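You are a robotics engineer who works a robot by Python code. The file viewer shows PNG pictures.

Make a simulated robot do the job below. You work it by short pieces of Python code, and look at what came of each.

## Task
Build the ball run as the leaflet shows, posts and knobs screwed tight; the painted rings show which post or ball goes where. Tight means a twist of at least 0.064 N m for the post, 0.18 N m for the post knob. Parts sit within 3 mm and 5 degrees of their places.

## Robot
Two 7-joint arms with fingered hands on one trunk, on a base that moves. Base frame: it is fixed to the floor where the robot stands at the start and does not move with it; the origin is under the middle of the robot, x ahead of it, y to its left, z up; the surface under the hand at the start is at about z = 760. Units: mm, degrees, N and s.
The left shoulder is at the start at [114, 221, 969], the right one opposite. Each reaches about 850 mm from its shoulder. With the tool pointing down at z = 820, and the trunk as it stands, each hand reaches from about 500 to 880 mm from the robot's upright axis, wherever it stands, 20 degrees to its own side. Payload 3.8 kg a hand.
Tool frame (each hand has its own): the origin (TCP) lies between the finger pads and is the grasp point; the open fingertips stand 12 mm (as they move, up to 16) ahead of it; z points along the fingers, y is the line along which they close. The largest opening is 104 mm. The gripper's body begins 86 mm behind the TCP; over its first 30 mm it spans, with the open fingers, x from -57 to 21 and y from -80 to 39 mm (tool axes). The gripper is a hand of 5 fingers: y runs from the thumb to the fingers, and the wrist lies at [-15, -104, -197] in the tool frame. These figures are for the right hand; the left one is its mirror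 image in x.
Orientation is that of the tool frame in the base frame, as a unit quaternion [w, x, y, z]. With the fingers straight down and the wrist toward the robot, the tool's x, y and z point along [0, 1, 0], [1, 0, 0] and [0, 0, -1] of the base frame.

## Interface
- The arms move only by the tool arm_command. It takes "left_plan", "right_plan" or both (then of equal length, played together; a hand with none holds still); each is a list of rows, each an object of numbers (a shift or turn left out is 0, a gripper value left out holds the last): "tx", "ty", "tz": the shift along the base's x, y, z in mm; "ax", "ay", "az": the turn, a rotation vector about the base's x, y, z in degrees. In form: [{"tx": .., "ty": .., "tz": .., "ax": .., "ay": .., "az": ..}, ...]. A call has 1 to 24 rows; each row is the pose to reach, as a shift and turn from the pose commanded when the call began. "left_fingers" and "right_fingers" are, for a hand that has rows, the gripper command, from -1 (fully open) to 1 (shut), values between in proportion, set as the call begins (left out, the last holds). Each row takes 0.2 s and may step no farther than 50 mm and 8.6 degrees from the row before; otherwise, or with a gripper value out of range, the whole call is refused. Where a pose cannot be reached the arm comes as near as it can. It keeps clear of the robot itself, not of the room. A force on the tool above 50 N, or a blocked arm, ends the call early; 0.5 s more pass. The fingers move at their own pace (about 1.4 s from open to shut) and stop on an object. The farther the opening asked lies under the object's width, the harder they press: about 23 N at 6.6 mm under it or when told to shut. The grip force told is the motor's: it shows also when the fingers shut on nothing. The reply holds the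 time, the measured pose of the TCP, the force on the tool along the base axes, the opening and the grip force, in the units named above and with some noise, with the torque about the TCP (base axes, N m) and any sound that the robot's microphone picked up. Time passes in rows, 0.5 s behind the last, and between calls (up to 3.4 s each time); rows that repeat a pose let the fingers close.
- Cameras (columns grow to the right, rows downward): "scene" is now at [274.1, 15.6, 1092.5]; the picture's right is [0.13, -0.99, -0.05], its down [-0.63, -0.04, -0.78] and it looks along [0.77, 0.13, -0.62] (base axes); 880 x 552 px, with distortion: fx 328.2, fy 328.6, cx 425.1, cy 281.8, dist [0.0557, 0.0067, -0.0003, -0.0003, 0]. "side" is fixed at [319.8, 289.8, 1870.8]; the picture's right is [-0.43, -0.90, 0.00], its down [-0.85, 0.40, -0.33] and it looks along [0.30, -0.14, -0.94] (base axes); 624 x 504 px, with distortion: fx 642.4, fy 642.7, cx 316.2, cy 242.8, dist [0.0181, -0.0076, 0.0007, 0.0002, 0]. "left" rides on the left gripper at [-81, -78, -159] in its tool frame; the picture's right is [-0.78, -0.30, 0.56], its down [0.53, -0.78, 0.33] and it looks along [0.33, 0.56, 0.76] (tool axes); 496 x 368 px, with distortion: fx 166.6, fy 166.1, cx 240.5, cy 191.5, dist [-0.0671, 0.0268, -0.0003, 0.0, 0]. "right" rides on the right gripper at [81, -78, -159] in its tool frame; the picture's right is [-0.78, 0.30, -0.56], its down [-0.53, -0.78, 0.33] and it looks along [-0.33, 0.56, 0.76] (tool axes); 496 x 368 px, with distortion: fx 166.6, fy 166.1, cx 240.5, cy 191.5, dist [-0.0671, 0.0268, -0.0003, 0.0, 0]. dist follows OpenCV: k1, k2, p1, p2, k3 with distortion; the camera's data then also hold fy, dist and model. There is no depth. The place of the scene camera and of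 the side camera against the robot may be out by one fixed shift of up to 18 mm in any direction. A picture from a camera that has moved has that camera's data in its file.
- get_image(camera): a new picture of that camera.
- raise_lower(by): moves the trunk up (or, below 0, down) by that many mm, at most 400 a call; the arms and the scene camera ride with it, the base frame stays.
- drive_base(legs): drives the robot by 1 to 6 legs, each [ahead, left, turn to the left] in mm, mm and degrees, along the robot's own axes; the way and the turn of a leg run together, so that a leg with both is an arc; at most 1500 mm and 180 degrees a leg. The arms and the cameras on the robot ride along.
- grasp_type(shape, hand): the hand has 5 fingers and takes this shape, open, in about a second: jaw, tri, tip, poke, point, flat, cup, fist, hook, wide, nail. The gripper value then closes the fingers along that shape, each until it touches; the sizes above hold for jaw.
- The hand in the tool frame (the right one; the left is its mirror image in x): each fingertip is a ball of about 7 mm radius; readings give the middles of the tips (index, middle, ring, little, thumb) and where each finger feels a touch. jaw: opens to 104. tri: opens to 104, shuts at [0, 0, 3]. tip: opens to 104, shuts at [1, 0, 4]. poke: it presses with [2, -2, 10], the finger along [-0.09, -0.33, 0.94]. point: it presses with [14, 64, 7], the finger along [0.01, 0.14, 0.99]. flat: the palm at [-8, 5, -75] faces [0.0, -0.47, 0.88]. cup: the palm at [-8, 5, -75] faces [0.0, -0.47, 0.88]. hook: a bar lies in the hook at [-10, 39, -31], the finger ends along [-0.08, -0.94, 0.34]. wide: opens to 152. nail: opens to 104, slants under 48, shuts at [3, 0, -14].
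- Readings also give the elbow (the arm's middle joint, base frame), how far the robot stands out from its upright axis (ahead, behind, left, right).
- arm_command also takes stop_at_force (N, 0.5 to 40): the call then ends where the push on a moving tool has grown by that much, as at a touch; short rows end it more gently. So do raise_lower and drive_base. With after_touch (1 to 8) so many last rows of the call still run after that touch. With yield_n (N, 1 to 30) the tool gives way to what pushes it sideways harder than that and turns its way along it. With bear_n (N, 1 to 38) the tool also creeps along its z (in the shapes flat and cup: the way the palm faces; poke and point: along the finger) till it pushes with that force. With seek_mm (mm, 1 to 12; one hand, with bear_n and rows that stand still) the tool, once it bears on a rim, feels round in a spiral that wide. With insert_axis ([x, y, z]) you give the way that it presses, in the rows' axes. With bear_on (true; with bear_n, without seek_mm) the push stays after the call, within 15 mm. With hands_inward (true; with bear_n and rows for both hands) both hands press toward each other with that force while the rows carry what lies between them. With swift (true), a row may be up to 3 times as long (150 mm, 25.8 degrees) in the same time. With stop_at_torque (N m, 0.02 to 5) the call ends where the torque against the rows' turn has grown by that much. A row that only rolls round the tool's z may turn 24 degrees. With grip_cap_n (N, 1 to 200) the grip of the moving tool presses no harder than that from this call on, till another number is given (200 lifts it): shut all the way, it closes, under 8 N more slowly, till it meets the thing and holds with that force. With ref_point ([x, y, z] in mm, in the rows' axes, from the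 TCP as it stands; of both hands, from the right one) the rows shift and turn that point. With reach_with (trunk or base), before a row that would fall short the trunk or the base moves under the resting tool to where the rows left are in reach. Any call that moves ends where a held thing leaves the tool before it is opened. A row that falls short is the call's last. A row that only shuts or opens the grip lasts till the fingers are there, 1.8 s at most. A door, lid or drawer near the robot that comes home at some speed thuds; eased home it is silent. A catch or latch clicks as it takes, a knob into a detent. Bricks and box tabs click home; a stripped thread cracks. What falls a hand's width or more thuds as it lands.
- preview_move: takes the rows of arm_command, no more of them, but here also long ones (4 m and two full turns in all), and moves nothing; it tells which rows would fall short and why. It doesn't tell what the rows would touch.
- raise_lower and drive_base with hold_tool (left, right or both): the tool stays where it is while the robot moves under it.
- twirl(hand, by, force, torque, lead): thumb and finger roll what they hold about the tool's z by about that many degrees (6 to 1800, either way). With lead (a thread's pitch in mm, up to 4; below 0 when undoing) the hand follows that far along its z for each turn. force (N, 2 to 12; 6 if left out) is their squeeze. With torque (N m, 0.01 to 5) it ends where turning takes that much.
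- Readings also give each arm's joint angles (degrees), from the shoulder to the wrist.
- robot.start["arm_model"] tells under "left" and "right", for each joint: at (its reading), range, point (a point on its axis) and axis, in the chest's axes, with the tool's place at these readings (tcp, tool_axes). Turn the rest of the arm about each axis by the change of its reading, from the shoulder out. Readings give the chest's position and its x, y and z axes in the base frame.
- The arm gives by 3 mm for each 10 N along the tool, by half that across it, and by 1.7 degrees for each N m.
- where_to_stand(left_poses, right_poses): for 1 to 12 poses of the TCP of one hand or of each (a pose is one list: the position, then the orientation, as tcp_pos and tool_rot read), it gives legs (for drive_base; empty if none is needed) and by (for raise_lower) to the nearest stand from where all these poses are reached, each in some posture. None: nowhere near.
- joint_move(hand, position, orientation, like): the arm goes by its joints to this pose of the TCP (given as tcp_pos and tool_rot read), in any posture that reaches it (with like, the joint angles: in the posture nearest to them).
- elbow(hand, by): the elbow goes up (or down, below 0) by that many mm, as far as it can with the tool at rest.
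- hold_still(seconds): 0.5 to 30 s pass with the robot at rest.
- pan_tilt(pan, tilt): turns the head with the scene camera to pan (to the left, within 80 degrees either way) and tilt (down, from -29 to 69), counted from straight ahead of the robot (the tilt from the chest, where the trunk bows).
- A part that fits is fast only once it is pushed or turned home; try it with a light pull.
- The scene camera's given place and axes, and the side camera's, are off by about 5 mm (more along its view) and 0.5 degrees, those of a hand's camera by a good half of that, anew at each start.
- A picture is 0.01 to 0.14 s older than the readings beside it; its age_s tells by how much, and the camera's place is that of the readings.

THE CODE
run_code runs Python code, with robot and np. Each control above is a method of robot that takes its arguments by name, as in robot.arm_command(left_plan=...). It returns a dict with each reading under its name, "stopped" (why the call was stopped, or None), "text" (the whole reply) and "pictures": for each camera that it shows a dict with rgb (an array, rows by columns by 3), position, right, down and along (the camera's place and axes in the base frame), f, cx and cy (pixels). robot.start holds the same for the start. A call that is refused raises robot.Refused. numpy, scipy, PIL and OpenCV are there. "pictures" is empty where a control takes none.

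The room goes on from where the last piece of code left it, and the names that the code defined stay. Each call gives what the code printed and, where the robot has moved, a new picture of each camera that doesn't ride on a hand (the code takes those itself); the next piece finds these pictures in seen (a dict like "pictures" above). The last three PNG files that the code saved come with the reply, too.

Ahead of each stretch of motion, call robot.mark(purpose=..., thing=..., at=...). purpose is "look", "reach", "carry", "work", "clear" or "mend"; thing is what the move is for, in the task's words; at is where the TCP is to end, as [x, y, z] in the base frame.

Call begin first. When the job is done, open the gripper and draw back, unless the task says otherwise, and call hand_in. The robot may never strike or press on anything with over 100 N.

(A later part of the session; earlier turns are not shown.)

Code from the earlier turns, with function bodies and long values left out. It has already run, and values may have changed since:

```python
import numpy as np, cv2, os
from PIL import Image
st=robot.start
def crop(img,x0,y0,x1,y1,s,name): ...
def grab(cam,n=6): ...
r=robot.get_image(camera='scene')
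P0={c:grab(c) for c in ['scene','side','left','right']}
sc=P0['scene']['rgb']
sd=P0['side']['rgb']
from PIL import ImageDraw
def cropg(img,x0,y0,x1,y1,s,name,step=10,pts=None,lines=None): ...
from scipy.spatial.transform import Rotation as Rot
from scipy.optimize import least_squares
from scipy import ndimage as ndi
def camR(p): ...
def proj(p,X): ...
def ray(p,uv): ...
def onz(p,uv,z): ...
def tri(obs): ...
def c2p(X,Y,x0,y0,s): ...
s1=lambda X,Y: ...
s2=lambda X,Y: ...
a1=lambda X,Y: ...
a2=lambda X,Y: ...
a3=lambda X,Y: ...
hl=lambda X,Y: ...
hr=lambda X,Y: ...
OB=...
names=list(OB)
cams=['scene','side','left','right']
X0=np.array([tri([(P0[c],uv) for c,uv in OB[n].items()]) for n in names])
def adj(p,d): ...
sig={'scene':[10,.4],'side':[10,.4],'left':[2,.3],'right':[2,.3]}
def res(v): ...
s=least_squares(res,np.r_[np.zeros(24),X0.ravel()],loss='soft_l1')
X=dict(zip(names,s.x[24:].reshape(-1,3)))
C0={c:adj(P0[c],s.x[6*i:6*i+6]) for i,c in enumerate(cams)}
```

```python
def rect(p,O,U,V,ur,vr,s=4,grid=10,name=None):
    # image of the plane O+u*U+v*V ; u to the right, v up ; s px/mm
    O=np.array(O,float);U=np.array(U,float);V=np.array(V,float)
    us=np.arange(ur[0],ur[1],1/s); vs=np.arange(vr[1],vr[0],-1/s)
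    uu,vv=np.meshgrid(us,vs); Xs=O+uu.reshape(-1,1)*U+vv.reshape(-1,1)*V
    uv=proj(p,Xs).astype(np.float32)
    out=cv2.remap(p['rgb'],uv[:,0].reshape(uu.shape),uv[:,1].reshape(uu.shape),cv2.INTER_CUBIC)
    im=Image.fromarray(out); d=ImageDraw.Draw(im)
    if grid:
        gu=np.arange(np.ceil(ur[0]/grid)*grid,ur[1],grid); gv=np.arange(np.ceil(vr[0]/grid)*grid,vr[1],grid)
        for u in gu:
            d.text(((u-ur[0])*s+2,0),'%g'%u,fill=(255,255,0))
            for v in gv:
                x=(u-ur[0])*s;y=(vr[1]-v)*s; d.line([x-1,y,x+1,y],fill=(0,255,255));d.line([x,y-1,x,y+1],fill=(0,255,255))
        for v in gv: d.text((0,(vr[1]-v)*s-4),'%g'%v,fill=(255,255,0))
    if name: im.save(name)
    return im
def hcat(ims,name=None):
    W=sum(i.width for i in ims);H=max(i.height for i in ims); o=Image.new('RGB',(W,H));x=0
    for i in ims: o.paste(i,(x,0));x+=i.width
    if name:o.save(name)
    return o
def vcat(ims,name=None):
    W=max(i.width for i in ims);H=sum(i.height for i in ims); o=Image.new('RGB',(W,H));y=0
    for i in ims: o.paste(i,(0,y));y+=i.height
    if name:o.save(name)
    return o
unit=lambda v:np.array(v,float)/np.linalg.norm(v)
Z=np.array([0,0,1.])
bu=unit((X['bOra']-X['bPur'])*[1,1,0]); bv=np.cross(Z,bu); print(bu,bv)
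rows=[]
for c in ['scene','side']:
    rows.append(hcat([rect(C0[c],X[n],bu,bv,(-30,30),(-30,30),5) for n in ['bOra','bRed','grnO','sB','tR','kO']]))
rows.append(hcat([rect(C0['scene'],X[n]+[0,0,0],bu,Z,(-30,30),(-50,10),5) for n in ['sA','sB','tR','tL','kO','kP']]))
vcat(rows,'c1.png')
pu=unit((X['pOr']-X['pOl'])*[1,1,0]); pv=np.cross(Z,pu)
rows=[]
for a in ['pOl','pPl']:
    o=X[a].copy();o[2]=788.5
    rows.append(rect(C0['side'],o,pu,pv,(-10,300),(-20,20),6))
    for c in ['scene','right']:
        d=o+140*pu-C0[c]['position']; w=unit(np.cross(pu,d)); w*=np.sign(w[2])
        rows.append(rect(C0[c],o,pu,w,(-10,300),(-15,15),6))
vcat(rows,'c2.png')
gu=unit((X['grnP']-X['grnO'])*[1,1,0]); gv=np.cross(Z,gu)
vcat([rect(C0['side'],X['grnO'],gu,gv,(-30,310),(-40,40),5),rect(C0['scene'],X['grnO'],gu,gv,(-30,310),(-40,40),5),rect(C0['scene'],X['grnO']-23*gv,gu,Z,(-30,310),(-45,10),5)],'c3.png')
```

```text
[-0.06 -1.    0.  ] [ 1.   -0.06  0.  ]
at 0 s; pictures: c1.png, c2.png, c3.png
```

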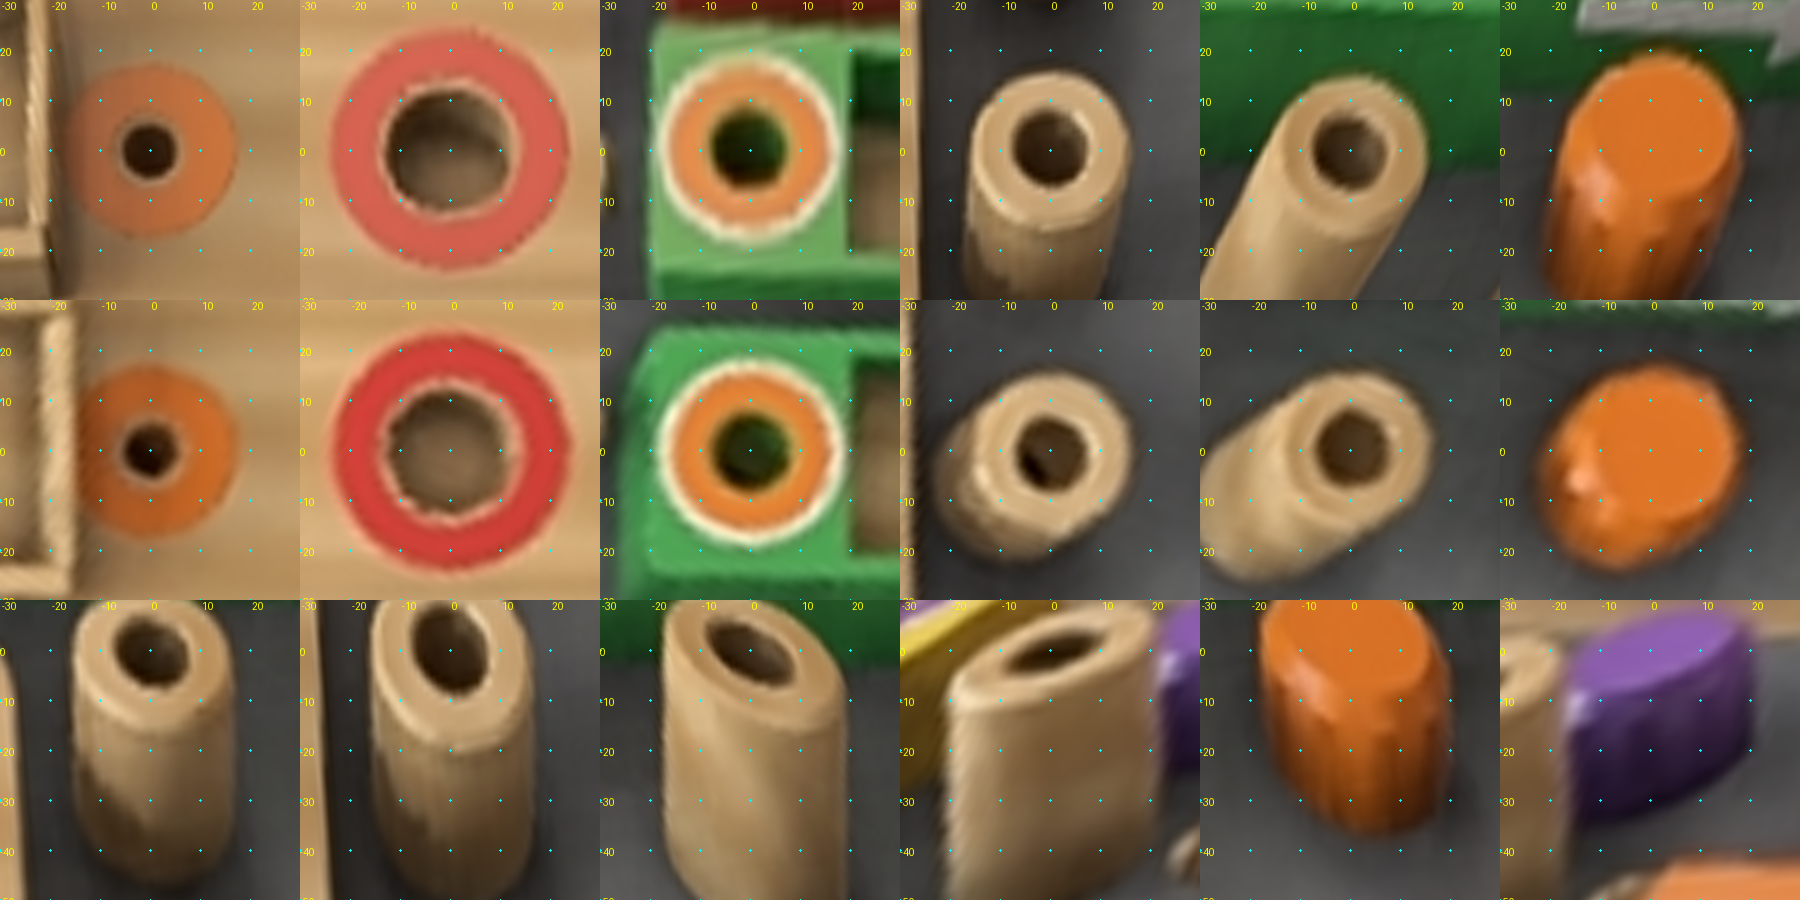

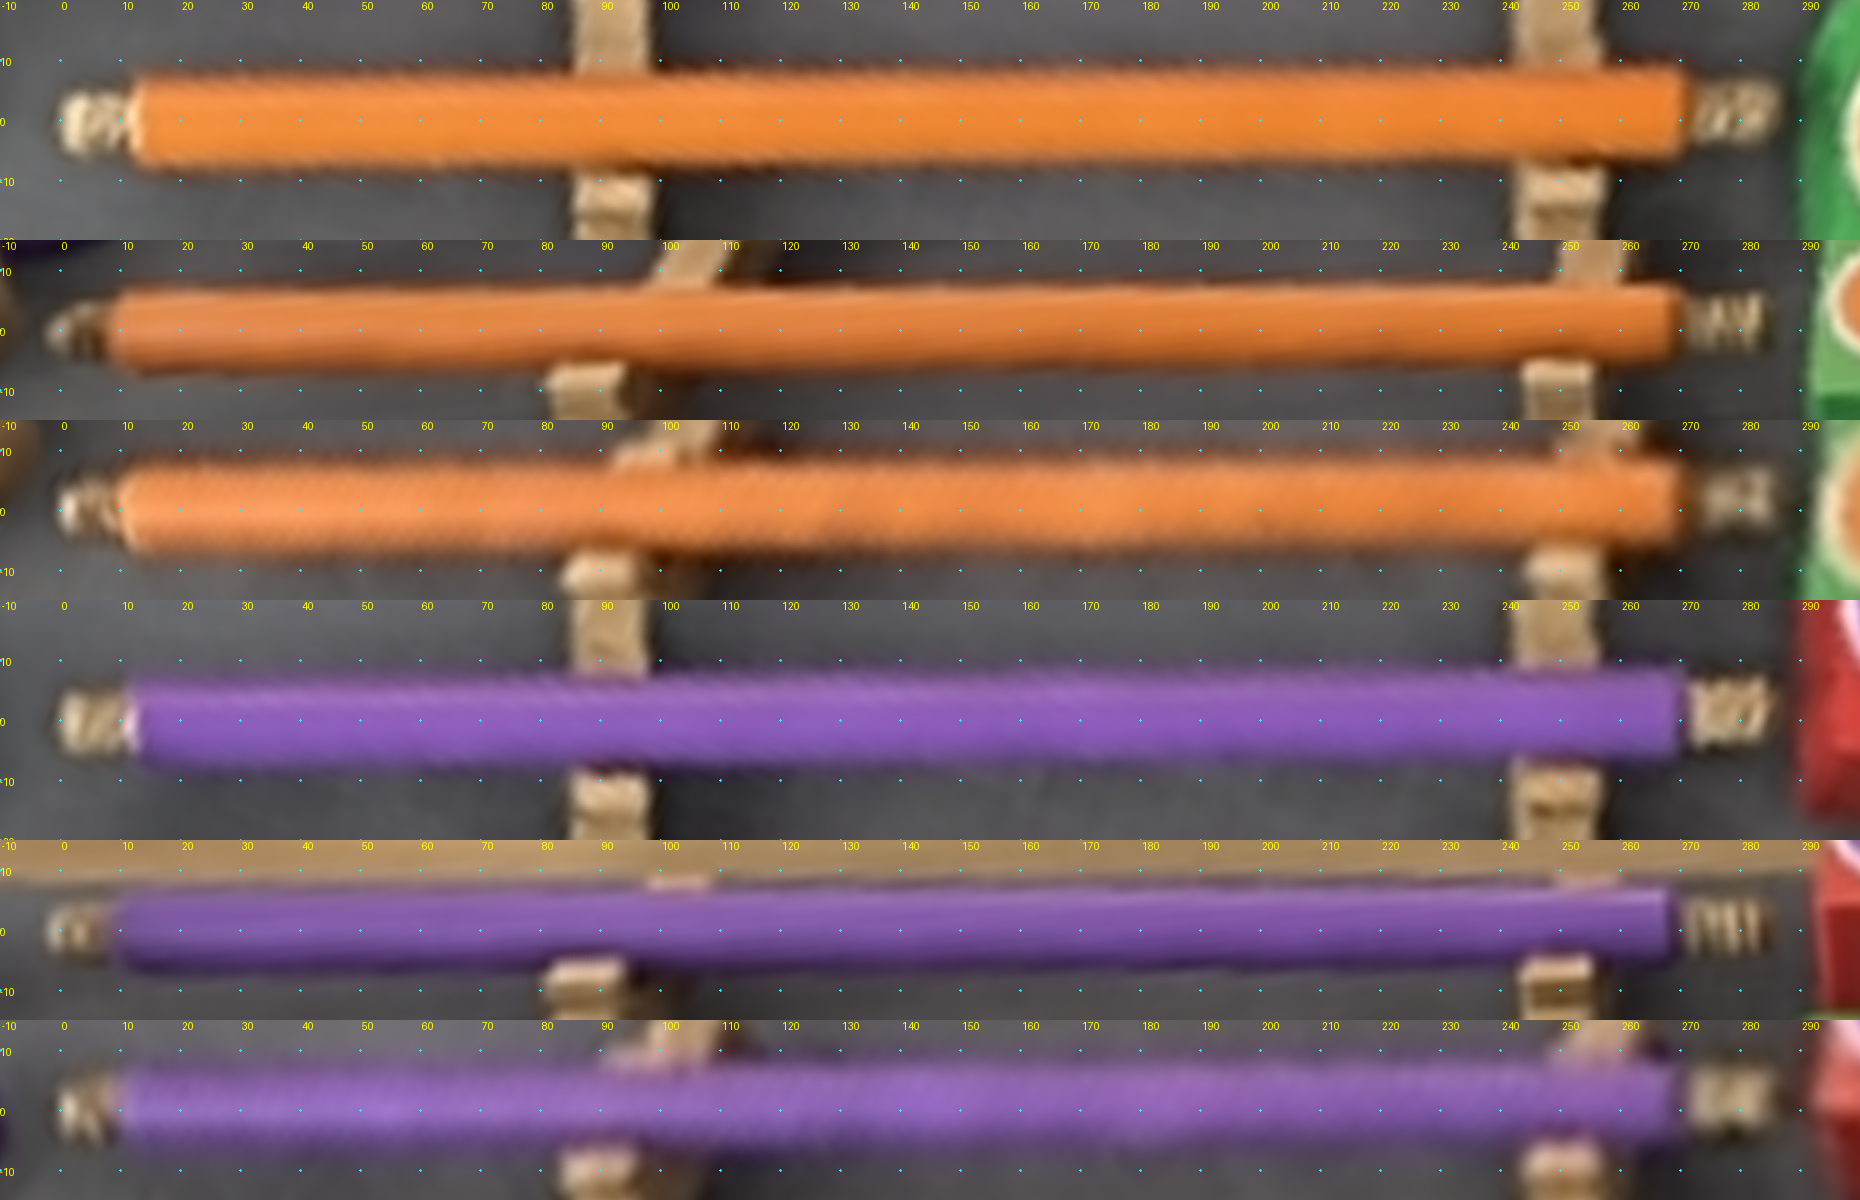

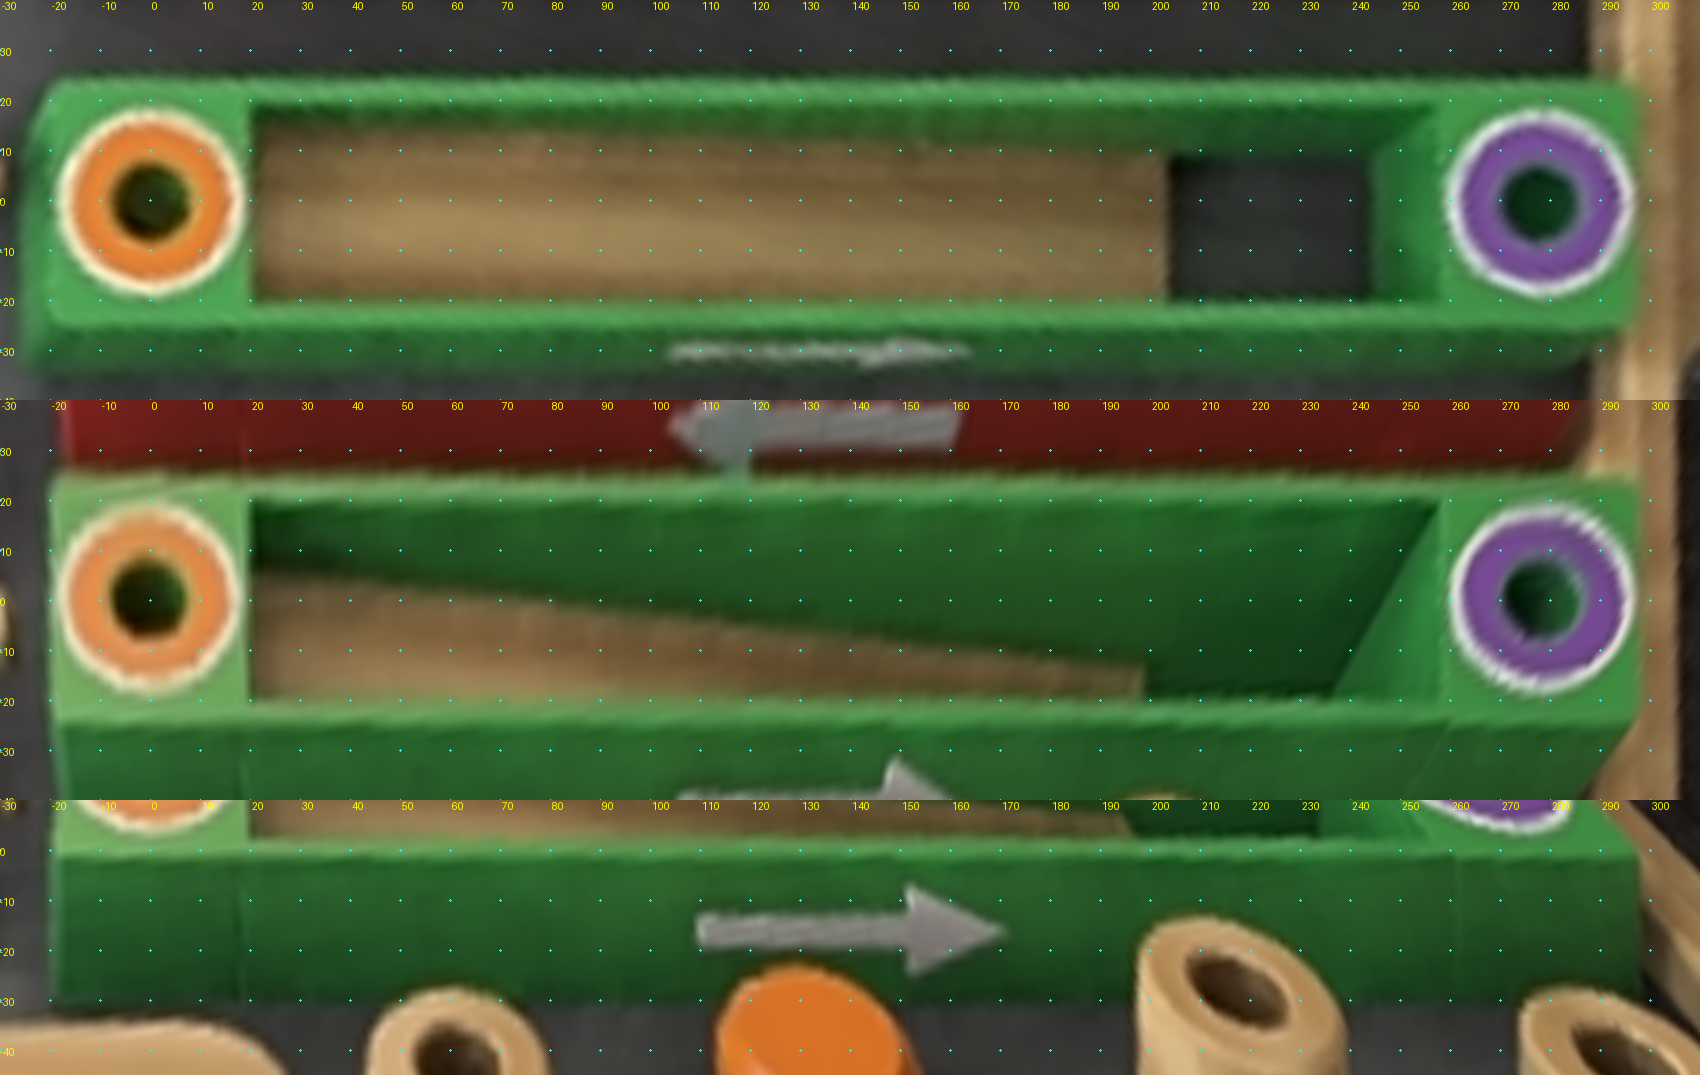

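```python
AM=st['arm_model']
def q2R(q): return Rot.from_quat([q[1],q[2],q[3],q[0]]).as_matrix()
def R2q(R):
    q=Rot.from_matrix(R).as_quat(); return [float(q[3]),float(q[0]),float(q[1]),float(q[2])]
def rv(v): return Rot.from_rotvec(np.radians(v)).as_matrix()
Rx=lambda a:rv([a,0,0]); Ry=lambda a:rv([0,a,0]); Rz=lambda a:rv([0,0,a])
RD=np.array([[0,1,0],[1,0,0],[0,0,-1.]]).T
def rod(a,t):
    K=np.array([[0,-a[2],a[1]],[a[2],0,-a[0]],[-a[1],a[0],0]]); return np.eye(3)+np.sin(t)*K+(1-np.cos(t))*K@K
AMn={h:dict(at=np.array(m['at']),rg=np.array(m['range']),pt=np.array(m['point']),ax=np.array([unit(a) for a in m['axis']]),tcp=np.array(m['tcp']),R=Rot.from_matrix(np.array(m['tool_axes']).T).as_matrix()) for h,m in AM.items()}
def fk(h,q,ch):
    m=AMn[h]; R=ch[1].copy(); t=ch[0].copy(); pts=[];axs=[]
    for i in range(7):
        p=R@m['pt'][i]+t; a=R@m['ax'][i]; pts.append(p);axs.append(a)
        Ri=rod(a,np.radians(q[i]-m['at'][i])); R=Ri@R; t=Ri@(t-p)+p
    return R@m['tcp']+t,R@m['R'],np.array(pts),np.array(axs)
def chest(r): return (np.array(r['chest position'],float),np.array(r['chest axes'],float).T)
CH=chest(st)
for h in AM:
    p,R,pts,axs=fk(h,st[h+'_joint angles'],CH); print(h,p,st[h+'_tcp_pos'],pts,R.T@(pts[5]-p),R.T@axs[6])
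def ik(h,p,R,ch,q0,it=60,center=0.05):
    m=AMn[h]; q=np.array(q0,float); lo,hi=m['rg'][:,0]+1,m['rg'][:,1]-1; mid=(lo+hi)/2; half=(hi-lo)/2
    for k in range(it):
        pp,RR,pts,axs=fk(h,q,ch)
        e=np.r_[(p-pp)/300,Rot.from_matrix(R@RR.T).as_rotvec()]
        J=np.vstack([np.cross(axs,pp-pts).T/300,axs.T])
        w=np.ones(7)
        for rep in range(3):
            Jw=J*w; Ji=(Jw.T@np.linalg.inv(Jw@Jw.T+1e-4*np.eye(6)))*w[:,None]
            g=-((q-mid)/half)**5*center*(k<it-6)*w
            dq=Ji@e+(np.eye(7)-Ji@J)@g
            bad=((q+np.degrees(dq)>hi)&(q>=hi-1e-6))|((q+np.degrees(dq)<lo)&(q<=lo+1e-6))
            if not bad.any(): break
            w[bad]=0
        dq*=min(1,.25/max(1e-9,np.abs(dq).max()))
        q=np.clip(q+np.degrees(dq),lo,hi)
    pp,RR,pts,axs=fk(h,q,ch)
    return q,np.linalg.norm(p-pp),np.degrees(np.linalg.norm(Rot.from_matrix(R@RR.T).as_rotvec())),pts
def pose(p,R): return [float(x) for x in p]+R2q(R)
import time
t=time.time()
print(robot.where_to_stand(left_poses=[pose([527,308,1045],RD),pose([510,31,1045],Rz(-40)@RD),pose([660,530,785],Rz(-94)@RD),pose([518,170,1100],RD)],right_poses=[pose([755,130,789],RD),pose([527,308,900],Rz(-30)@Rx(90)@RD),pose([452,-33,792],Rz(45)@RD),pose([518,170,1100],RD)]))
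print(robot.where_to_stand(right_poses=[pose([666,-130,785],RD),pose([518,170,1100],Rz(176)@RD),pose([518,170,915],Rz(176)@RD)]))
print(robot.where_to_stand(right_poses=[pose([518,170,1100],Rz(176)@RD),pose([518,170,915],Rz(176)@RD)]))
print(robot.where_to_stand(right_poses=[pose([452,-33,792],RD)]))
print(robot.preview_move(right_plan=[dict(tx=280,ty=270,tz=-200),dict(tx=280,ty=270,tz=-276)]))
print(time.time()-t)
# leaflet corners
for a,b in [(c2p(45,915,350,45,5),c2p(315,935,150,0,5)),(c2p(62,90,350,45,5),c2p(40,178,150,0,5)),(c2p(1143,975,350,45,5),c2p(1338,592,150,0,5))]:
    print(tri([(C0['scene'],a),(C0['side'],b)]))
```

```text
left [ 418.67  209.27 1076.03] [420.5, 209.3, 1076.4] [[ 112.88  152.4   969.18]
 [ 112.88  221.4   969.18]
 [ 153.04  297.16  986.94]
 [ 258.4   462.05 1052.86]
 [ 288.33  397.14 1135.23]
 [ 314.7   224.14 1273.49]
 [ 347.65  224.25 1229.53]] [  14.93 -104.45 -197.22] [-0.  -0.6 -0.8]
right [ 475.16 -140.23 1066.08] [477.5, -141.5, 1065.3] [[ 112.85 -151.8   969.08]
 [ 112.85 -220.8   969.08]
 [ 172.75 -281.68  988.8 ]
 [ 323.03 -406.31 1056.16]
 [ 353.81 -334.45 1132.11]
 [ 370.84 -154.95 1263.45]
 [ 403.87 -155.09 1219.55]] [ -15.   -104.43 -197.3 ] [0.  0.6 0.8]
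{'stopped': None, 'text': 'legs: [[150.0, 300.0, 0.0]]\nby: 100.0', 'legs': [[150.0, 300.0, 0.0]], 'by': 100.0, 'pictures': {}}
{'stopped': None, 'text': 'legs: [[150.0, 150.0, 0.0], [0.0, 0.0, 15.0]]\nby: 0.0', 'legs': [[150.0, 150.0, 0.0], [0.0, 0.0, 15.0]], 'by': 0.0, 'pictures': {}}
{'stopped': None, 'text': 'legs: [[150.0, 150.0, 0.0], [0.0, 0.0, 15.0]]\nby: 0.0', 'legs': [[150.0, 150.0, 0.0], [0.0, 0.0, 15.0]], 'by': 0.0, 'pictures': {}}
{'stopped': None, 'text': 'legs: []\nby: 0.0', 'legs': [], 'by': 0.0, 'pictures': {}}
{'stopped': None, 'text': 'right hand would fall short: row 1, 2 (row 1: joint 2 at its end (1 is at the shoulder); short by 22.0 mm and 0.0 degrees; the last pose is in reach with the trunk moved by -50.0 mm; with reach_with the robot looks for a place from which the rows are in reach)\nright fingertips at the last pose, as now bent (base frame): [[814.0, 135.0, 787.0], [815.0, 118.0, 786.0], [815.0, 101.0, 790.0], [813.0, 86.0, 809.0], [697.0, 129.0, 788.0]]', 'right hand would fall short': 'row 1, 2 (row 1: joint 2 at its end (1 is at the shoulder); short by 22.0 mm and 0.0 degrees; the last pose is in reach with the trunk moved by -50.0 mm; with reach_with the robot looks for a place from which the rows are in reach)', 'right fingertips at the last pose, as now bent (base frame)': [[814.0, 135.0, 787.0], [815.0, 118.0, 786.0], [815.0, 101.0, 790.0], [813.0, 86.0, 809.0], [697.0, 129.0, 788.0]], 'pictures': {}}
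2.8514058589935303
[855.29 247.6  765.11]
[1004.22  236.3  1024.87]
[ 814.2  -163.19  775.64]
at 0 s; pictures: scene, side
```

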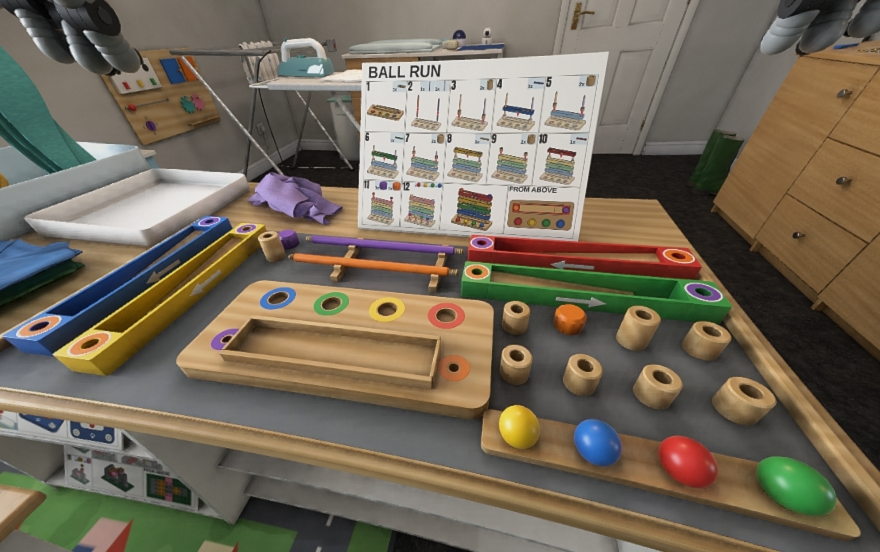

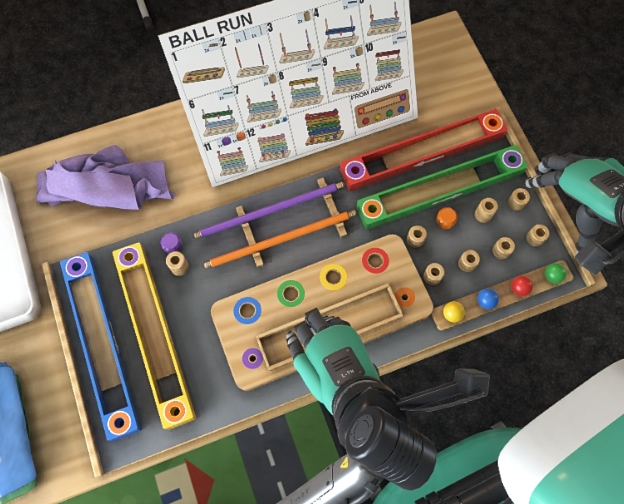

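```python
rng=np.random.default_rng(0)
seeds={h:[np.array(st[h+'_joint angles']),np.array([30,30,-20,90,0,0,0.]),np.array([60,60,-60,90,60,-70,40.]),np.array([20,40,0,100,60,-30,0.])] for h in AM}
def feas(h,p,R,ch):
    best=None
    for q0 in seeds[h]:
        q,e,a,pts=ik(h,np.array(p,float),R,ch,q0,it=35)
        if e<1 and a<.5:
            rg=AMn[h]['rg']; mg=np.min(np.minimum(q-rg[:,0],rg[:,1]-q))
            if best is None or mg>best[0]: best=(mg,q,pts)
            if mg>8: break
    return best
def mkch(dx,dy,up,tilt):
    return (np.array([206*np.sin(np.radians(tilt))+dx,dy,983.6+up]),Ry(tilt))
def scan(h,p,Rl,ch,yaws):
    o=[]
    for y in yaws:
        b=feas(h,p,Rz(y)@Rl,ch); o.append('%d:%s'%(y,'--' if b is None else '%d'%b[0]))
    return ' '.join(o)
t=time.time()
for cfg in [(0,160,0,21.65),(0,160,100,10)]:
    ch=mkch(*cfg); print(cfg)
    print('pick post',scan('right',[755,120,789],RD,ch,[-5]))
    print('post P up',scan('right',[527,308,900],Rx(90)@RD,ch,range(-75,16,15)))
    print('post O up',scan('right',[510,31,900],Rx(90)@RD,ch,range(-75,16,15)))
    print('L top P',scan('left',[527,308,1045],RD,ch,range(-210,91,30)))
    print('L top O',scan('left',[510,31,1045],RD,ch,range(-210,91,30)))
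    print('R top O',scan('right',[510,31,1045],RD,ch,range(-90,211,30)))
    print('R mid hi',scan('right',[518,170,1100],RD,ch,[-4,176]),'lo',scan('right',[518,170,915],RD,ch,[-4,176]))
    print('L mid hi',scan('left',[518,170,1100],RD,ch,[-4,176]),'lo',scan('left',[518,170,855],RD,ch,[-4,176]))
    print('R green',scan('right',[666,-130,785],RD,ch,[-4,176]),'red',scan('right',[746,-136,785],RD,ch,[-4]),'L blue',scan('left',[662,530,785],RD,ch,[-94]))
print(time.time()-t)
```

```text
(0, 160, 0, 21.65)
pick post -5:36
post P up -75:4 -60:10 -45:13 -30:19 -15:19 0:24 15:33
post O up -75:-- -60:-- -45:-- -30:-- -15:3 0:15 15:17
L top P -210:-- -180:-- -150:-- -120:2 -90:11 -60:21 -30:20 0:12 30:3 60:1 90:--
L top O -210:-- -180:-- -150:-- -120:11 -90:25 -60:30 -30:24 0:14 30:4 60:-- 90:--
R top O -90:-- -60:1 -30:3 0:10 30:18 60:19 90:11 120:4 150:-- 180:-- 210:--
R mid hi -4:7 176:-- lo -4:16 176:2
L mid hi -4:10 176:-- lo -4:23 176:6
R green -4:44 176:-- red -4:47 L blue -94:--
(0, 160, 100, 10)
pick post -5:25
post P up -75:5 -60:9 -45:16 -30:10 -15:27 0:40 15:47
post O up -75:12 -60:5 -45:9 -30:13 -15:21 0:13 15:13
L top P -210:-- -180:-- -150:3 -120:20 -90:23 -60:34 -30:33 0:24 30:11 60:5 90:2
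L top O -210:-- -180:-- -150:-- -120:19 -90:30 -60:35 -30:33 0:23 30:11 60:-- 90:--
R top O -90:2 -60:5 -30:8 0:20 30:30 60:32 90:22 120:21 150:7 180:-- 210:--
R mid hi -4:16 176:-- lo -4:24 176:5
L mid hi -4:21 176:-- lo -4:30 176:7
R green -4:59 176:-- red -4:51 L blue -94:--
9.903092622756958
at 0 s; pictures: none, as the robot has not moved
```

```python
print('low table corner',tri([(C0['scene'],(45,492)),(C0['left'],(233,286))]))
print('front edge',onz(C0['side'],[(607,284),(400,368),(200,447),(60,500)],765))
a=cropg(sc,0,380,440,552,3,None,20); b=cropg(P0['left']['rgb'],120,200,496,368,4,None,20); c=cropg(sd,100,380,624,504,3,None,20)
vcat([a,b,c],'c1.png')
for z in [200,300,400]:
    print(z,onz(C0['left'],[(362,298),(400,270),(450,266),(490,272)],z))
```

```text
low table corner [431.91 651.78 522.33]
front edge [[ 381.46 -309.91  765.  ]
 [ 408.04   89.34  765.  ]
 [ 435.8   442.98  765.  ]
 [ 457.62  672.22  765.  ]]
200 [[ 201.4   205.47  200.  ]
 [ 254.3     7.04  200.  ]
 [ 222.04 -137.35  200.  ]
 [ 184.84 -204.05  200.  ]]
300 [[ 214.65  197.98  300.  ]
 [ 262.44   18.74  300.  ]
 [ 233.3  -111.68  300.  ]
 [ 199.7  -171.93  300.  ]]
400 [[ 227.91  190.5   400.  ]
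 [ 270.58   30.45  400.  ]
 [ 244.56  -86.01  400.  ]
 [ 214.56 -139.8   400.  ]]
at 0 s; pictures: c1.png
```

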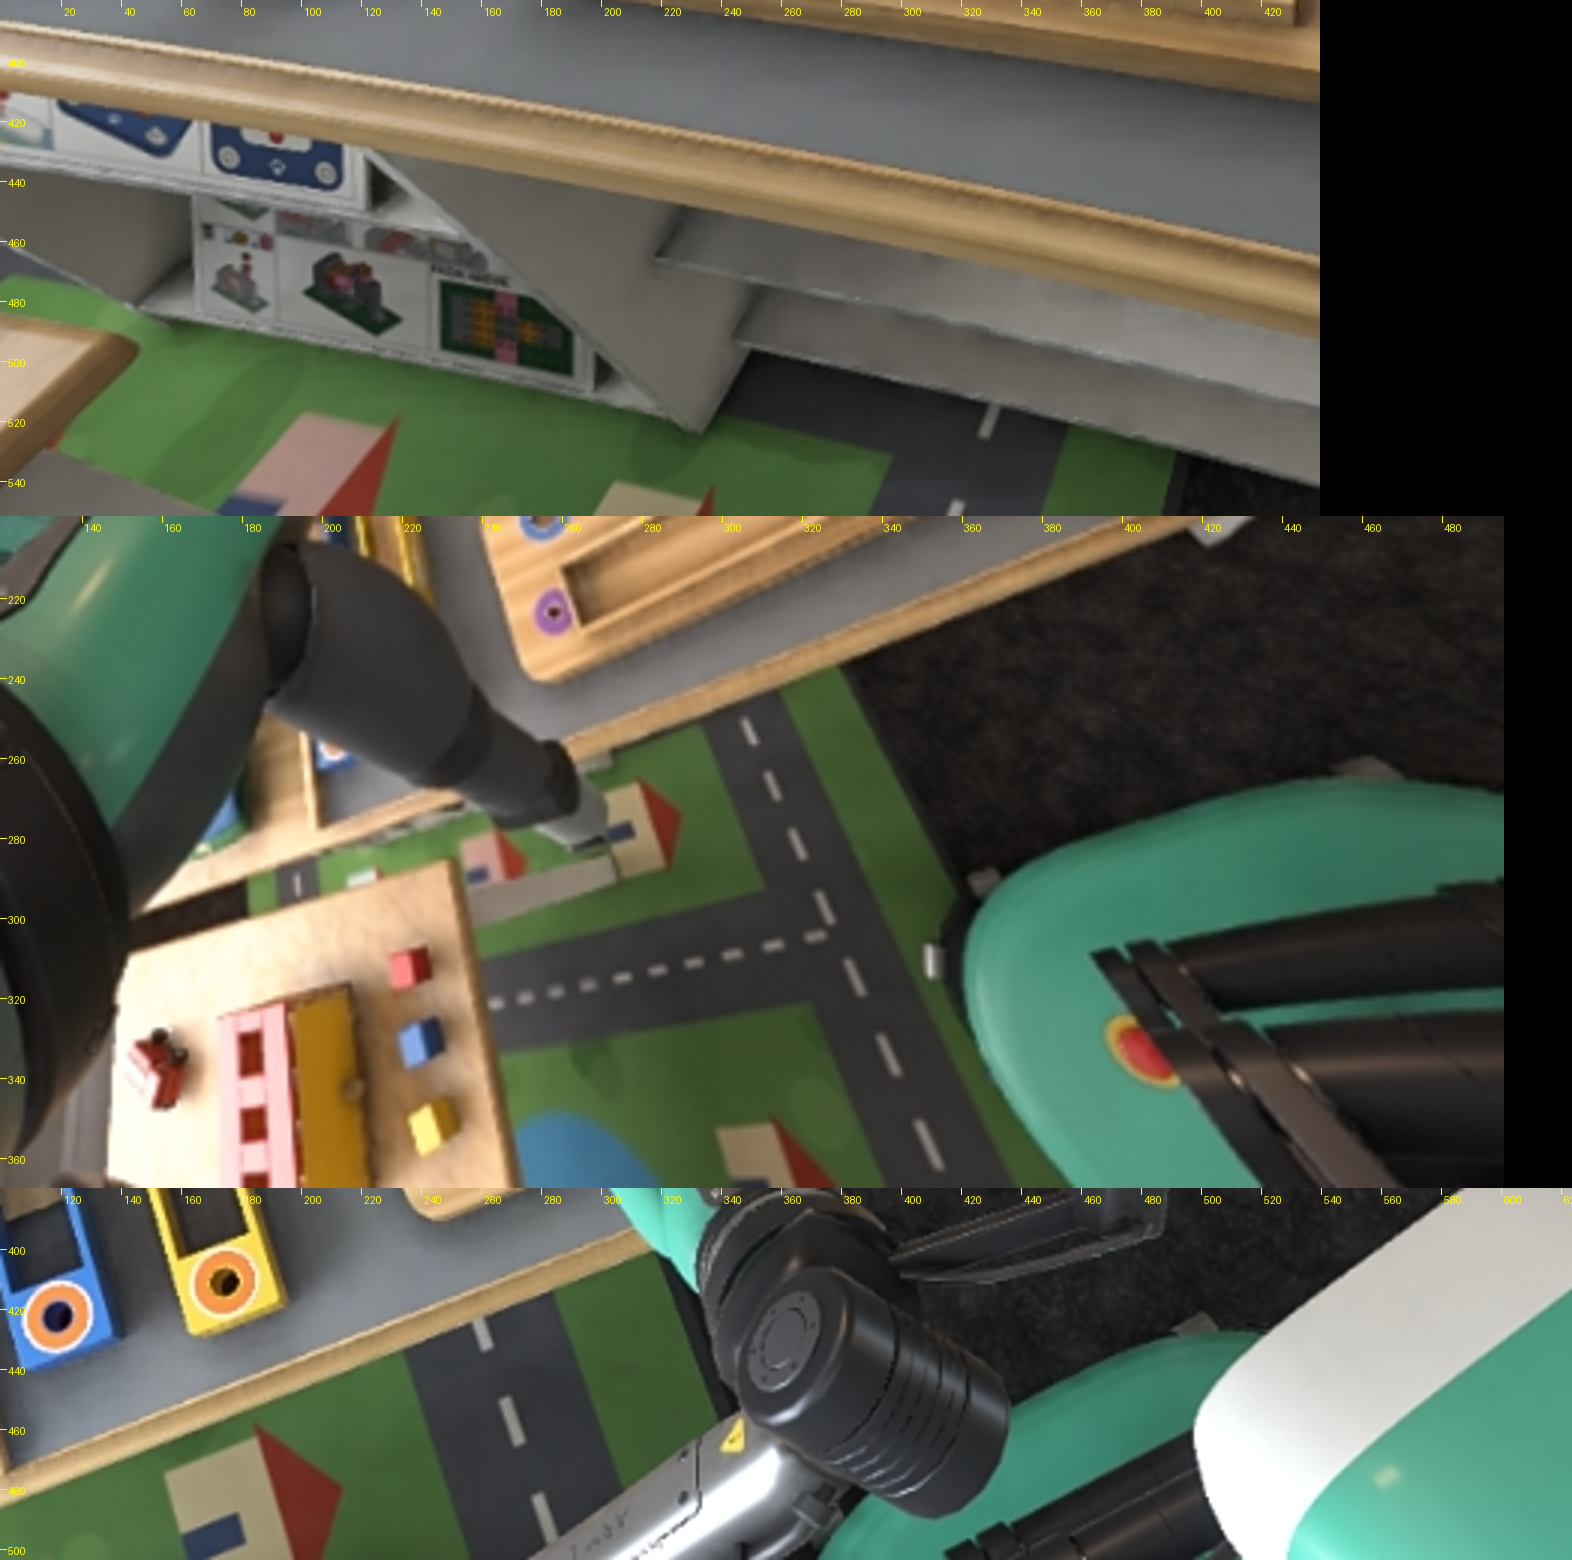

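```python
print(onz(C0['left'],[(249,366),(233,286)],522))
for c in ['left','right','scene']:
    for i in range(4):
        r=robot.get_image(camera=c); p=r['pictures'][c]; print(c,p['position'],p['along']*100,p['age_s'],r['taken'])
t=time.time()
for cfg in [(60,160,120,10),(60,160,120,20),(60,160,300,0)]:
    ch=mkch(*cfg); print(cfg)
    print('pick post',scan('right',[755,120,789],RD,ch,[-5]))
    print('post P up',scan('right',[527,308,900],Rx(90)@RD,ch,range(-75,16,15)))
    print('post O up',scan('right',[510,31,900],Rx(90)@RD,ch,range(-75,16,15)))
    print('L top P',scan('left',[527,308,1045],RD,ch,range(-210,91,30)))
    print('L top O',scan('left',[510,31,1045],RD,ch,range(-210,91,30)))
    print('R top O',scan('right',[510,31,1045],RD,ch,range(-90,211,30)))
    print('R mid hi',scan('right',[518,170,1100],RD,ch,[-4,176]),'lo',scan('right',[518,170,915],RD,ch,[-4,176]))
    print('L mid hi',scan('left',[518,170,1100],RD,ch,[-4,176]),'lo',scan('left',[518,170,855],RD,ch,[-4,176]))
    print('R green',scan('right',[666,-130,785],RD,ch,[-4,176]),'red',scan('right',[746,-136,785],RD,ch,[-4]),'L blue',scan('left',[662,530,785],RD,ch,[-94]))
print(time.time()-t)
```

```text
[[145.88 672.59 522.  ]
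 [429.76 653.02 522.  ]]
left [ 341.1  127.5 1233.7] [ 55.54  33.53 -76.1 ] 0.112 
left [ 341.1  127.5 1233.7] [ 55.54  33.53 -76.1 ] 0.112 
left [ 341.1  127.5 1233.7] [ 55.54  33.53 -76.1 ] 0.112 
left [ 341.1  127.5 1233.7] [ 55.54  33.53 -76.1 ] 0.112 
right [ 398.3  -60.  1224.4] [ 55.43 -33.48 -76.2 ] 0.102 
right [ 398.3  -60.  1224.4] [ 55.43 -33.48 -76.2 ] 0.102 
right [ 398.3  -60.  1224.4] [ 55.43 -33.48 -76.2 ] 0.102 
right [ 398.3  -60.  1224.4] [ 55.43 -33.48 -76.2 ] 0.102 
scene [ 274.1   15.6 1092.5] [ 77.    13.07 -62.46] 0.109 
scene [ 274.1   15.6 1092.5] [ 77.    13.07 -62.46] 0.109 
scene [ 274.1   15.6 1092.5] [ 77.    13.07 -62.46] 0.109 
scene [ 274.1   15.6 1092.5] [ 77.    13.07 -62.46] 0.109 
(60, 160, 120, 10)
pick post -5:39
post P up -75:5 -60:8 -45:9 -30:27 -15:17 0:31 15:40
post O up -75:10 -60:3 -45:3 -30:6 -15:13 0:23 15:17
L top P -210:1 -180:1 -150:13 -120:12 -90:28 -60:28 -30:19 0:16 30:9 60:5 90:3
L top O -210:-- -180:-- -150:8 -120:26 -90:36 -60:40 -30:34 0:22 30:11 60:3 90:--
R top O -90:4 -60:5 -30:8 0:13 30:16 60:24 90:26 120:11 150:16 180:1 210:1
R mid hi -4:15 176:-- lo -4:21 176:18
L mid hi -4:20 176:-- lo -4:19 176:17
R green -4:44 176:-- red -4:62 L blue -94:23
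(60, 160, 120, 20)
pick post -5:44
post P up -75:7 -60:11 -45:10 -30:24 -15:21 0:25 15:32
post O up -75:5 -60:-- -45:-- -30:1 -15:7 0:17 15:17
L top P -210:1 -180:1 -150:14 -120:12 -90:27 -60:22 -30:13 0:10 30:5 60:2 90:1
L top O -210:-- -180:4 -150:10 -120:26 -90:37 -60:38 -30:30 0:18 30:9 60:2 90:--
R top O -90:2 -60:3 -30:6 0:8 30:10 60:18 90:25 120:12 150:17 180:2 210:1
R mid hi -4:11 176:3 lo -4:17 176:24
L mid hi -4:16 176:1 lo -4:13 176:22
R green -4:36 176:3 red -4:57 L blue -94:27
(60, 160, 300, 0)
pick post -5:--
post P up -75:-- -60:3 -45:9 -30:15 -15:8 0:30 15:38
post O up -75:12 -60:20 -45:40 -30:25 -15:53 0:47 15:10
L top P -210:4 -180:9 -150:13 -120:29 -90:44 -60:30 -30:20 0:16 30:20 60:10 90:11
L top O -210:-- -180:-- -150:14 -120:29 -90:38 -60:41 -30:36 0:26 30:14 60:4 90:--
R top O -90:9 -60:10 -30:17 0:14 30:16 60:26 90:39 120:26 150:10 180:11 210:4
R mid hi -4:25 176:11 lo -4:34 176:11
L mid hi -4:25 176:7 lo -4:41 176:14
R green -4:55 176:-- red -4:-- L blue -94:--
13.038525104522705
at 0 s; pictures: none, as the robot has not moved
```

```python
LOG=[]
def show(r,keys=None):
    LOG.append(r)
    global LAST; LAST=r
    print(r['text'] if keys is None else {k:r.get(k) for k in ['stopped']+keys})
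robot.mark(purpose='reach',thing='purple post',at=[755,120,789])
r=robot.drive_base(legs=[[65,158,0]]); show(r,['robot x, y, heading','left_tcp_pos','right_tcp_pos'])
r=robot.raise_lower(by=120); show(r)
ch=chest(r); tilt=np.degrees(np.arcsin(-ch[1][2,0])); print('chest tilt',tilt)
r=robot.pan_tilt(pan=0,tilt=44-tilt); show(r,['head pan, tilt','left_tcp_pos','right_tcp_pos'])
```

```text
{'stopped': None, 'robot x, y, heading': [62.9, 161.2, -0.1], 'left_tcp_pos': [482.3, 368.5, 1079.2], 'right_tcp_pos': [539.8, 18.0, 1067.6]}
clock: 4.2
left_tcp_pos: [484.1, 367.3, 1197.0]
left_tool_rot: [-0.002, 0.707, 0.707, 0.001]
left_force: [-0.3, -0.4, 0.3]
left_moment: [-0.03, 0.0, -0.01]
left_finger_gap: 103.7
left_grip_force: 0.0
left_shape: jaw
left_fingertips: [[-6.2, 57.6, 2.7], [11.0, 58.5, 4.3], [27.6, 59.3, 0.1], [42.7, 57.0, -18.2], [0.0, -59.2, 2.1]]
left_joint angles: [108.6, 56.7, -45.7, 116.3, 84.6, -114.2, 52.7]
left_elbow: [298.3, 617.1, 1162.2]
right_tcp_pos: [541.2, 18.8, 1185.1]
right_tool_rot: [-0.001, 0.707, 0.707, 0.0]
right_force: [0.7, 0.2, -0.3]
right_moment: [0.0, 0.03, -0.01]
right_finger_gap: 103.5
right_grip_force: 0.1
right_shape: jaw
right_fingertips: [[6.4, 57.9, 2.9], [-10.9, 58.6, 4.2], [-28.0, 59.3, -0.1], [-43.1, 57.3, -20.2], [0.7, -59.5, 1.0]]
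right_joint angles: [107.6, 37.6, -50.4, 106.1, 71.6, -115.1, 56.1]
right_elbow: [366.3, -223.7, 1163.5]
trunk travel left (down, up): [-195.0, 261.0]
robot x, y, heading: [62.9, 161.1, -0.1]
stands out: [552.0, 379.0, 522.0, 469.0]
chest position: [81.8, 150.7, 1123.0]
chest axes: [[0.9847, 0.0022, -0.1742], [-0.0008, 1.0, 0.0082], [0.1742, -0.0079, 0.9847]]
head pan, tilt: [7.9, 17.2]
chest tilt 10.032106423164725
{'stopped': None, 'head pan, tilt': [0.0, 34.0], 'left_tcp_pos': [481.8, 368.2, 1197.8], 'right_tcp_pos': [539.8, 17.6, 1187.1]}
at 5 s; pictures: scene, side
```

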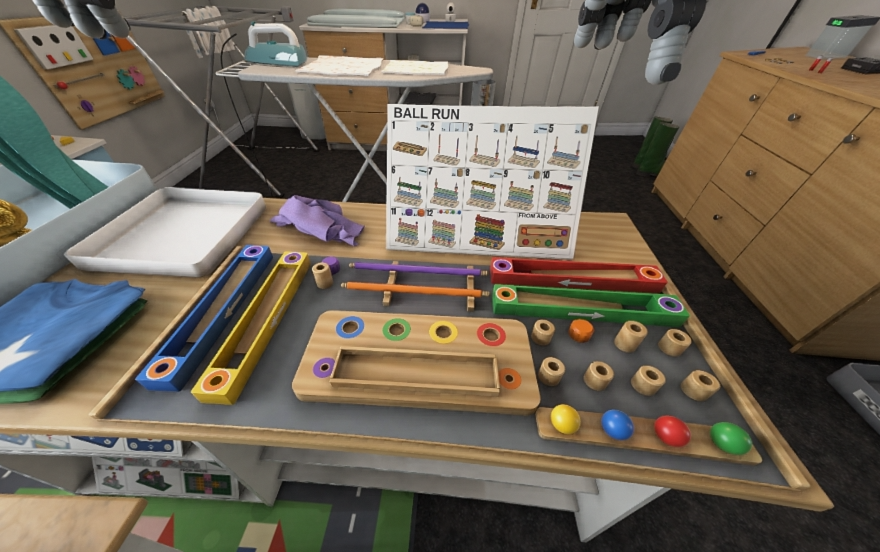

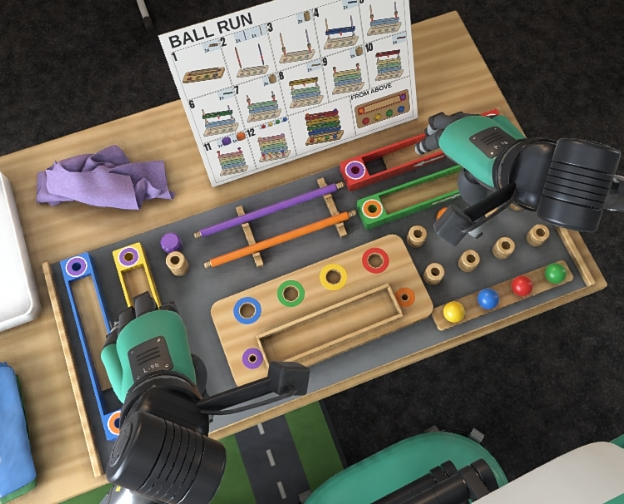

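```python
def pic(c): return robot.get_image(camera=c)['pictures'][c]
print(np.abs(pic('scene')['rgb'].astype(int)-pic('scene')['rgb']).mean())
P1={c:grab(c,3) for c in cams}
def samp(p,Xs):
    uv=proj(p,Xs.reshape(-1,3)); img=p.setdefault('_f',p['rgb'].astype(np.float32))
    o=np.stack([ndi.map_coordinates(img[:,:,k],[uv[:,1],uv[:,0]],order=1,mode='nearest') for k in range(3)],-1)
    H,W=img.shape[:2]; ok=(uv[:,0]>1)&(uv[:,0]<W-2)&(uv[:,1]>1)&(uv[:,1]<H-2)
    return o.reshape(Xs.shape[:-1]+(3,)),ok.reshape(Xs.shape[:-1])
def ringfit(p,c,r0,r1,n=Z,search=3,minfrac=.45):
    c=np.array(c,float); n=unit(n); U=unit(np.cross(n,[0.3,1,0.1])); V=np.cross(n,U)
    ph=np.arange(48)*2*np.pi/48; D=np.cos(ph)[:,None]*U+np.sin(ph)[:,None]*V
    rs=np.arange(r0,r1,.25)
    def prof(c,sh=0): return samp(p,c+D[:,None,:]*(rs+sh)[None,:,None])
    if search:
        best=None
        for a in np.arange(-search,search+.1,1):
            for b in np.arange(-search,search+.1,1):
                o,ok=prof(c+a*U+b*V); m=np.median(o,0)
                sc_=np.abs(np.diff(m[::4],axis=0)).sum()-1.0*np.median(np.abs(o-m).sum(2).mean(1))
                if best is None or sc_>best[0]: best=(sc_,a,b)
        c=c+best[1]*U+best[2]*V
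    shs=np.arange(-2,2.01,.1)
    for it in range(3):
        o,ok=prof(c); m=np.median(o,0)
        O=np.array([prof(c,s_)[0] for s_ in shs]); O=O-O.mean(2,keepdims=True)*.7; mm=m-m.mean(0)*.7
        E=((O-mm)**2).sum((2,3)); d=shs[E.argmin(0)]; q=E.min(0)/(((m-m.mean(0))**2).sum()+1)
        good=(q<.6)&ok.all(1)&(np.abs(d)<1.95)
        if good.mean()<minfrac: return None
        A=np.c_[np.ones(48),np.cos(ph),np.sin(ph),np.cos(2*ph),np.sin(2*ph)]
        f=least_squares(lambda x:np.r_[(A@x-d)[good],x[3:]*2],np.zeros(5),loss='soft_l1',f_scale=.2)
        c=c+f.x[1]*U+f.x[2]*V
    return c,good.mean(),np.std(f.fun)
RING={**{n:(20,28) for n in ['bRed','bYel','bGrn','bBlu']},**{n:(13,20) for n in ['bOra','bPur']},**{n:(12,20) for n in ['redP','redO','grnP','grnO','bluP','bluO','yelP','yelO']},**{n:(5.5,11) for n in ['sA','sB','sC','sD','sE','sF','tR','tL']}}
CAL={c:np.zeros(6) for c in cams}; SH=np.zeros(3)
def cal(p,c,CALc=None,SHv=None,dv=None):
    d=CAL[c] if CALc is None else CALc; S=SH if SHv is None else SHv
    M=camR(p); dd=np.r_[M.T@d[:3]+(S if c in('scene','side') else 0),M.T@d[3:]]
    if dv is not None: dd=dd+dv
    return adj(p,dd)
SH=np.array([10.,0,-5])
for i,c in enumerate(cams):
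    d=s.x[6*i:6*i+6]; M=camR(P0[c]); CAL[c]=np.r_[M@(d[:3]-(SH if c in('scene','side') else 0)),M@d[3:]]
VIEWS=[]
def addview(c,p,nm=None,search=3,verbose=True):
    q=cal(p,c); obs={}
    for n in (nm or RING):
        v=X[n]-q['position']
        if v@q['along']<.45*np.linalg.norm(v) or -v[2]<.35*np.linalg.norm(v): continue
        f=ringfit(q,X[n],*RING[n],search=search)
        if f is None or f[2]>.45 or f[1]<.6: continue
        obs[n]=proj(q,f[0])[0]
        if verbose: print(n,(f[0]-X[n])[:2].round(1),end='; ')
    VIEWS.append(dict(c=c,p=p,obs=obs)); print('\n',c,len(obs))
t=time.time()
for c in cams: addview(c,P0[c],search=2)
for c in ['scene','left','right']: addview(c,P1[c],search=5)
print(time.time()-t)
```

```text
0.8003033047870004
bRed [0.1 0.1]; bYel [0.1 0.4]; bGrn [-0. -0.]; bBlu [ 0.2 -0.5]; bPur [-0.5  0. ]; redP [-0.4 -0.2]; redO [-0.4  0. ]; grnP [-0.1  0.1]; grnO [0.6 0.3]; bluO [0.3 0.1]; yelP [-0.3 -0.7]; yelO [ 0.2 -0. ]; sA [-0.6  0.2]; sB [0.3 0.3]; sC [-0.3  0.3]; sD [-0.5  0.6]; sE [-0.7  0.3]; sF [-0.7  0.9]; tR [-0.5  0.6]; tL [-0.9 -1.3]; 
 scene 20
bRed [-0.3 -0.1]; bYel [-0.4  0.2]; bGrn [-0.5 -0.3]; bBlu [ 0.1 -0.2]; bOra [-0.1 -0. ]; bPur [-0.9  0.2]; redP [-0.3 -0.4]; redO [-0.  -0.2]; grnP [-0.6  0.3]; grnO [-0.4 -0.1]; bluP [-0.1  0.1]; bluO [-0.5  0. ]; yelP [ 0.2 -0.2]; yelO [-0.4  0.3]; sA [-0.2  0.1]; sB [-0.9  0. ]; sC [ 0.4 -0.1]; sD [0.5 0. ]; sE [-0.5  0.2]; sF [-0.1  0.2]; tR [ 0.2 -0.3]; tL [ 0.3 -0.1]; 
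 side 22
bRed [-0.1  0.4]; bGrn [-0.9 -0.6]; bBlu [-0.  -0.6]; redO [0.6 1.5]; grnP [0.2 1.8]; grnO [0.2 1. ]; sA [0.1 1.7]; sB [0.2 1. ]; sC [0.6 1.9]; sD [0.7 2.4]; sF [-0.   2.9]; tR [0.4 2.2]; 
 left 12
bRed [ 0.2 -1.4]; bGrn [ 0.1 -1.5]; bBlu [ 0.8 -1.9]; redP [ 0.2 -1.9]; grnO [ 0.6 -1.1]; sA [ 0.  -1.7]; sB [-0.5 -1.2]; sC [ 0.5 -2.2]; sD [ 0.6 -1.7]; sE [-0.6 -2.1]; sF [-0.  -1.8]; tR [ 0.6 -1.6]; tL [ 0.6 -2.7]; 
 right 13
bRed [0.4 1. ]; bYel [0.4 1.4]; bGrn [0.1 1. ]; bBlu [0.7 0.9]; bOra [0.2 1.5]; bPur [-0.3  1.2]; redP [0.1 0.6]; redO [0.  0.6]; grnP [0.1 0.6]; grnO [0.8 1. ]; bluP [0.3 0.8]; bluO [0.8 1.2]; yelP [0.7 0.4]; yelO [0.6 1.4]; sA [0.  1.4]; sB [0.2 0.9]; sC [0.3 1.4]; sD [0.  1.7]; sE [-0.3  1. ]; sF [-0.1  1.6]; tR [0.2 1.3]; tL [0.2 0.6]; 
 scene 22
bRed [0.5 0.8]; bGrn [-0.1  0.1]; bBlu [0.7 0.1]; bPur [-0.6  0.5]; redP [0.3 0.5]; grnO [0.5 0.8]; bluP [ 0.6 -0.2]; bluO [-0.1 -1.1]; sA [1.  1.6]; sB [-0.   1.3]; tL [0.4 0.7]; 
 left 11
bRed [0.4 0.3]; bGrn [0.3 0.3]; bBlu [1.1 0.2]; bPur [0.1 0.9]; grnO [0.7 0.6]; bluP [1.3 0.2]; yelP [1.2 0. ]; sA [0.7 0.2]; sB [-0.5  0.6]; sC [ 1.  -0.3]; sE [-1.1 -0.7]; tR [1.3 0.2]; tL [ 1.5 -0. ]; 
 right 13
53.80075716972351
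at 5 s; pictures: none, as the robot has not moved
```

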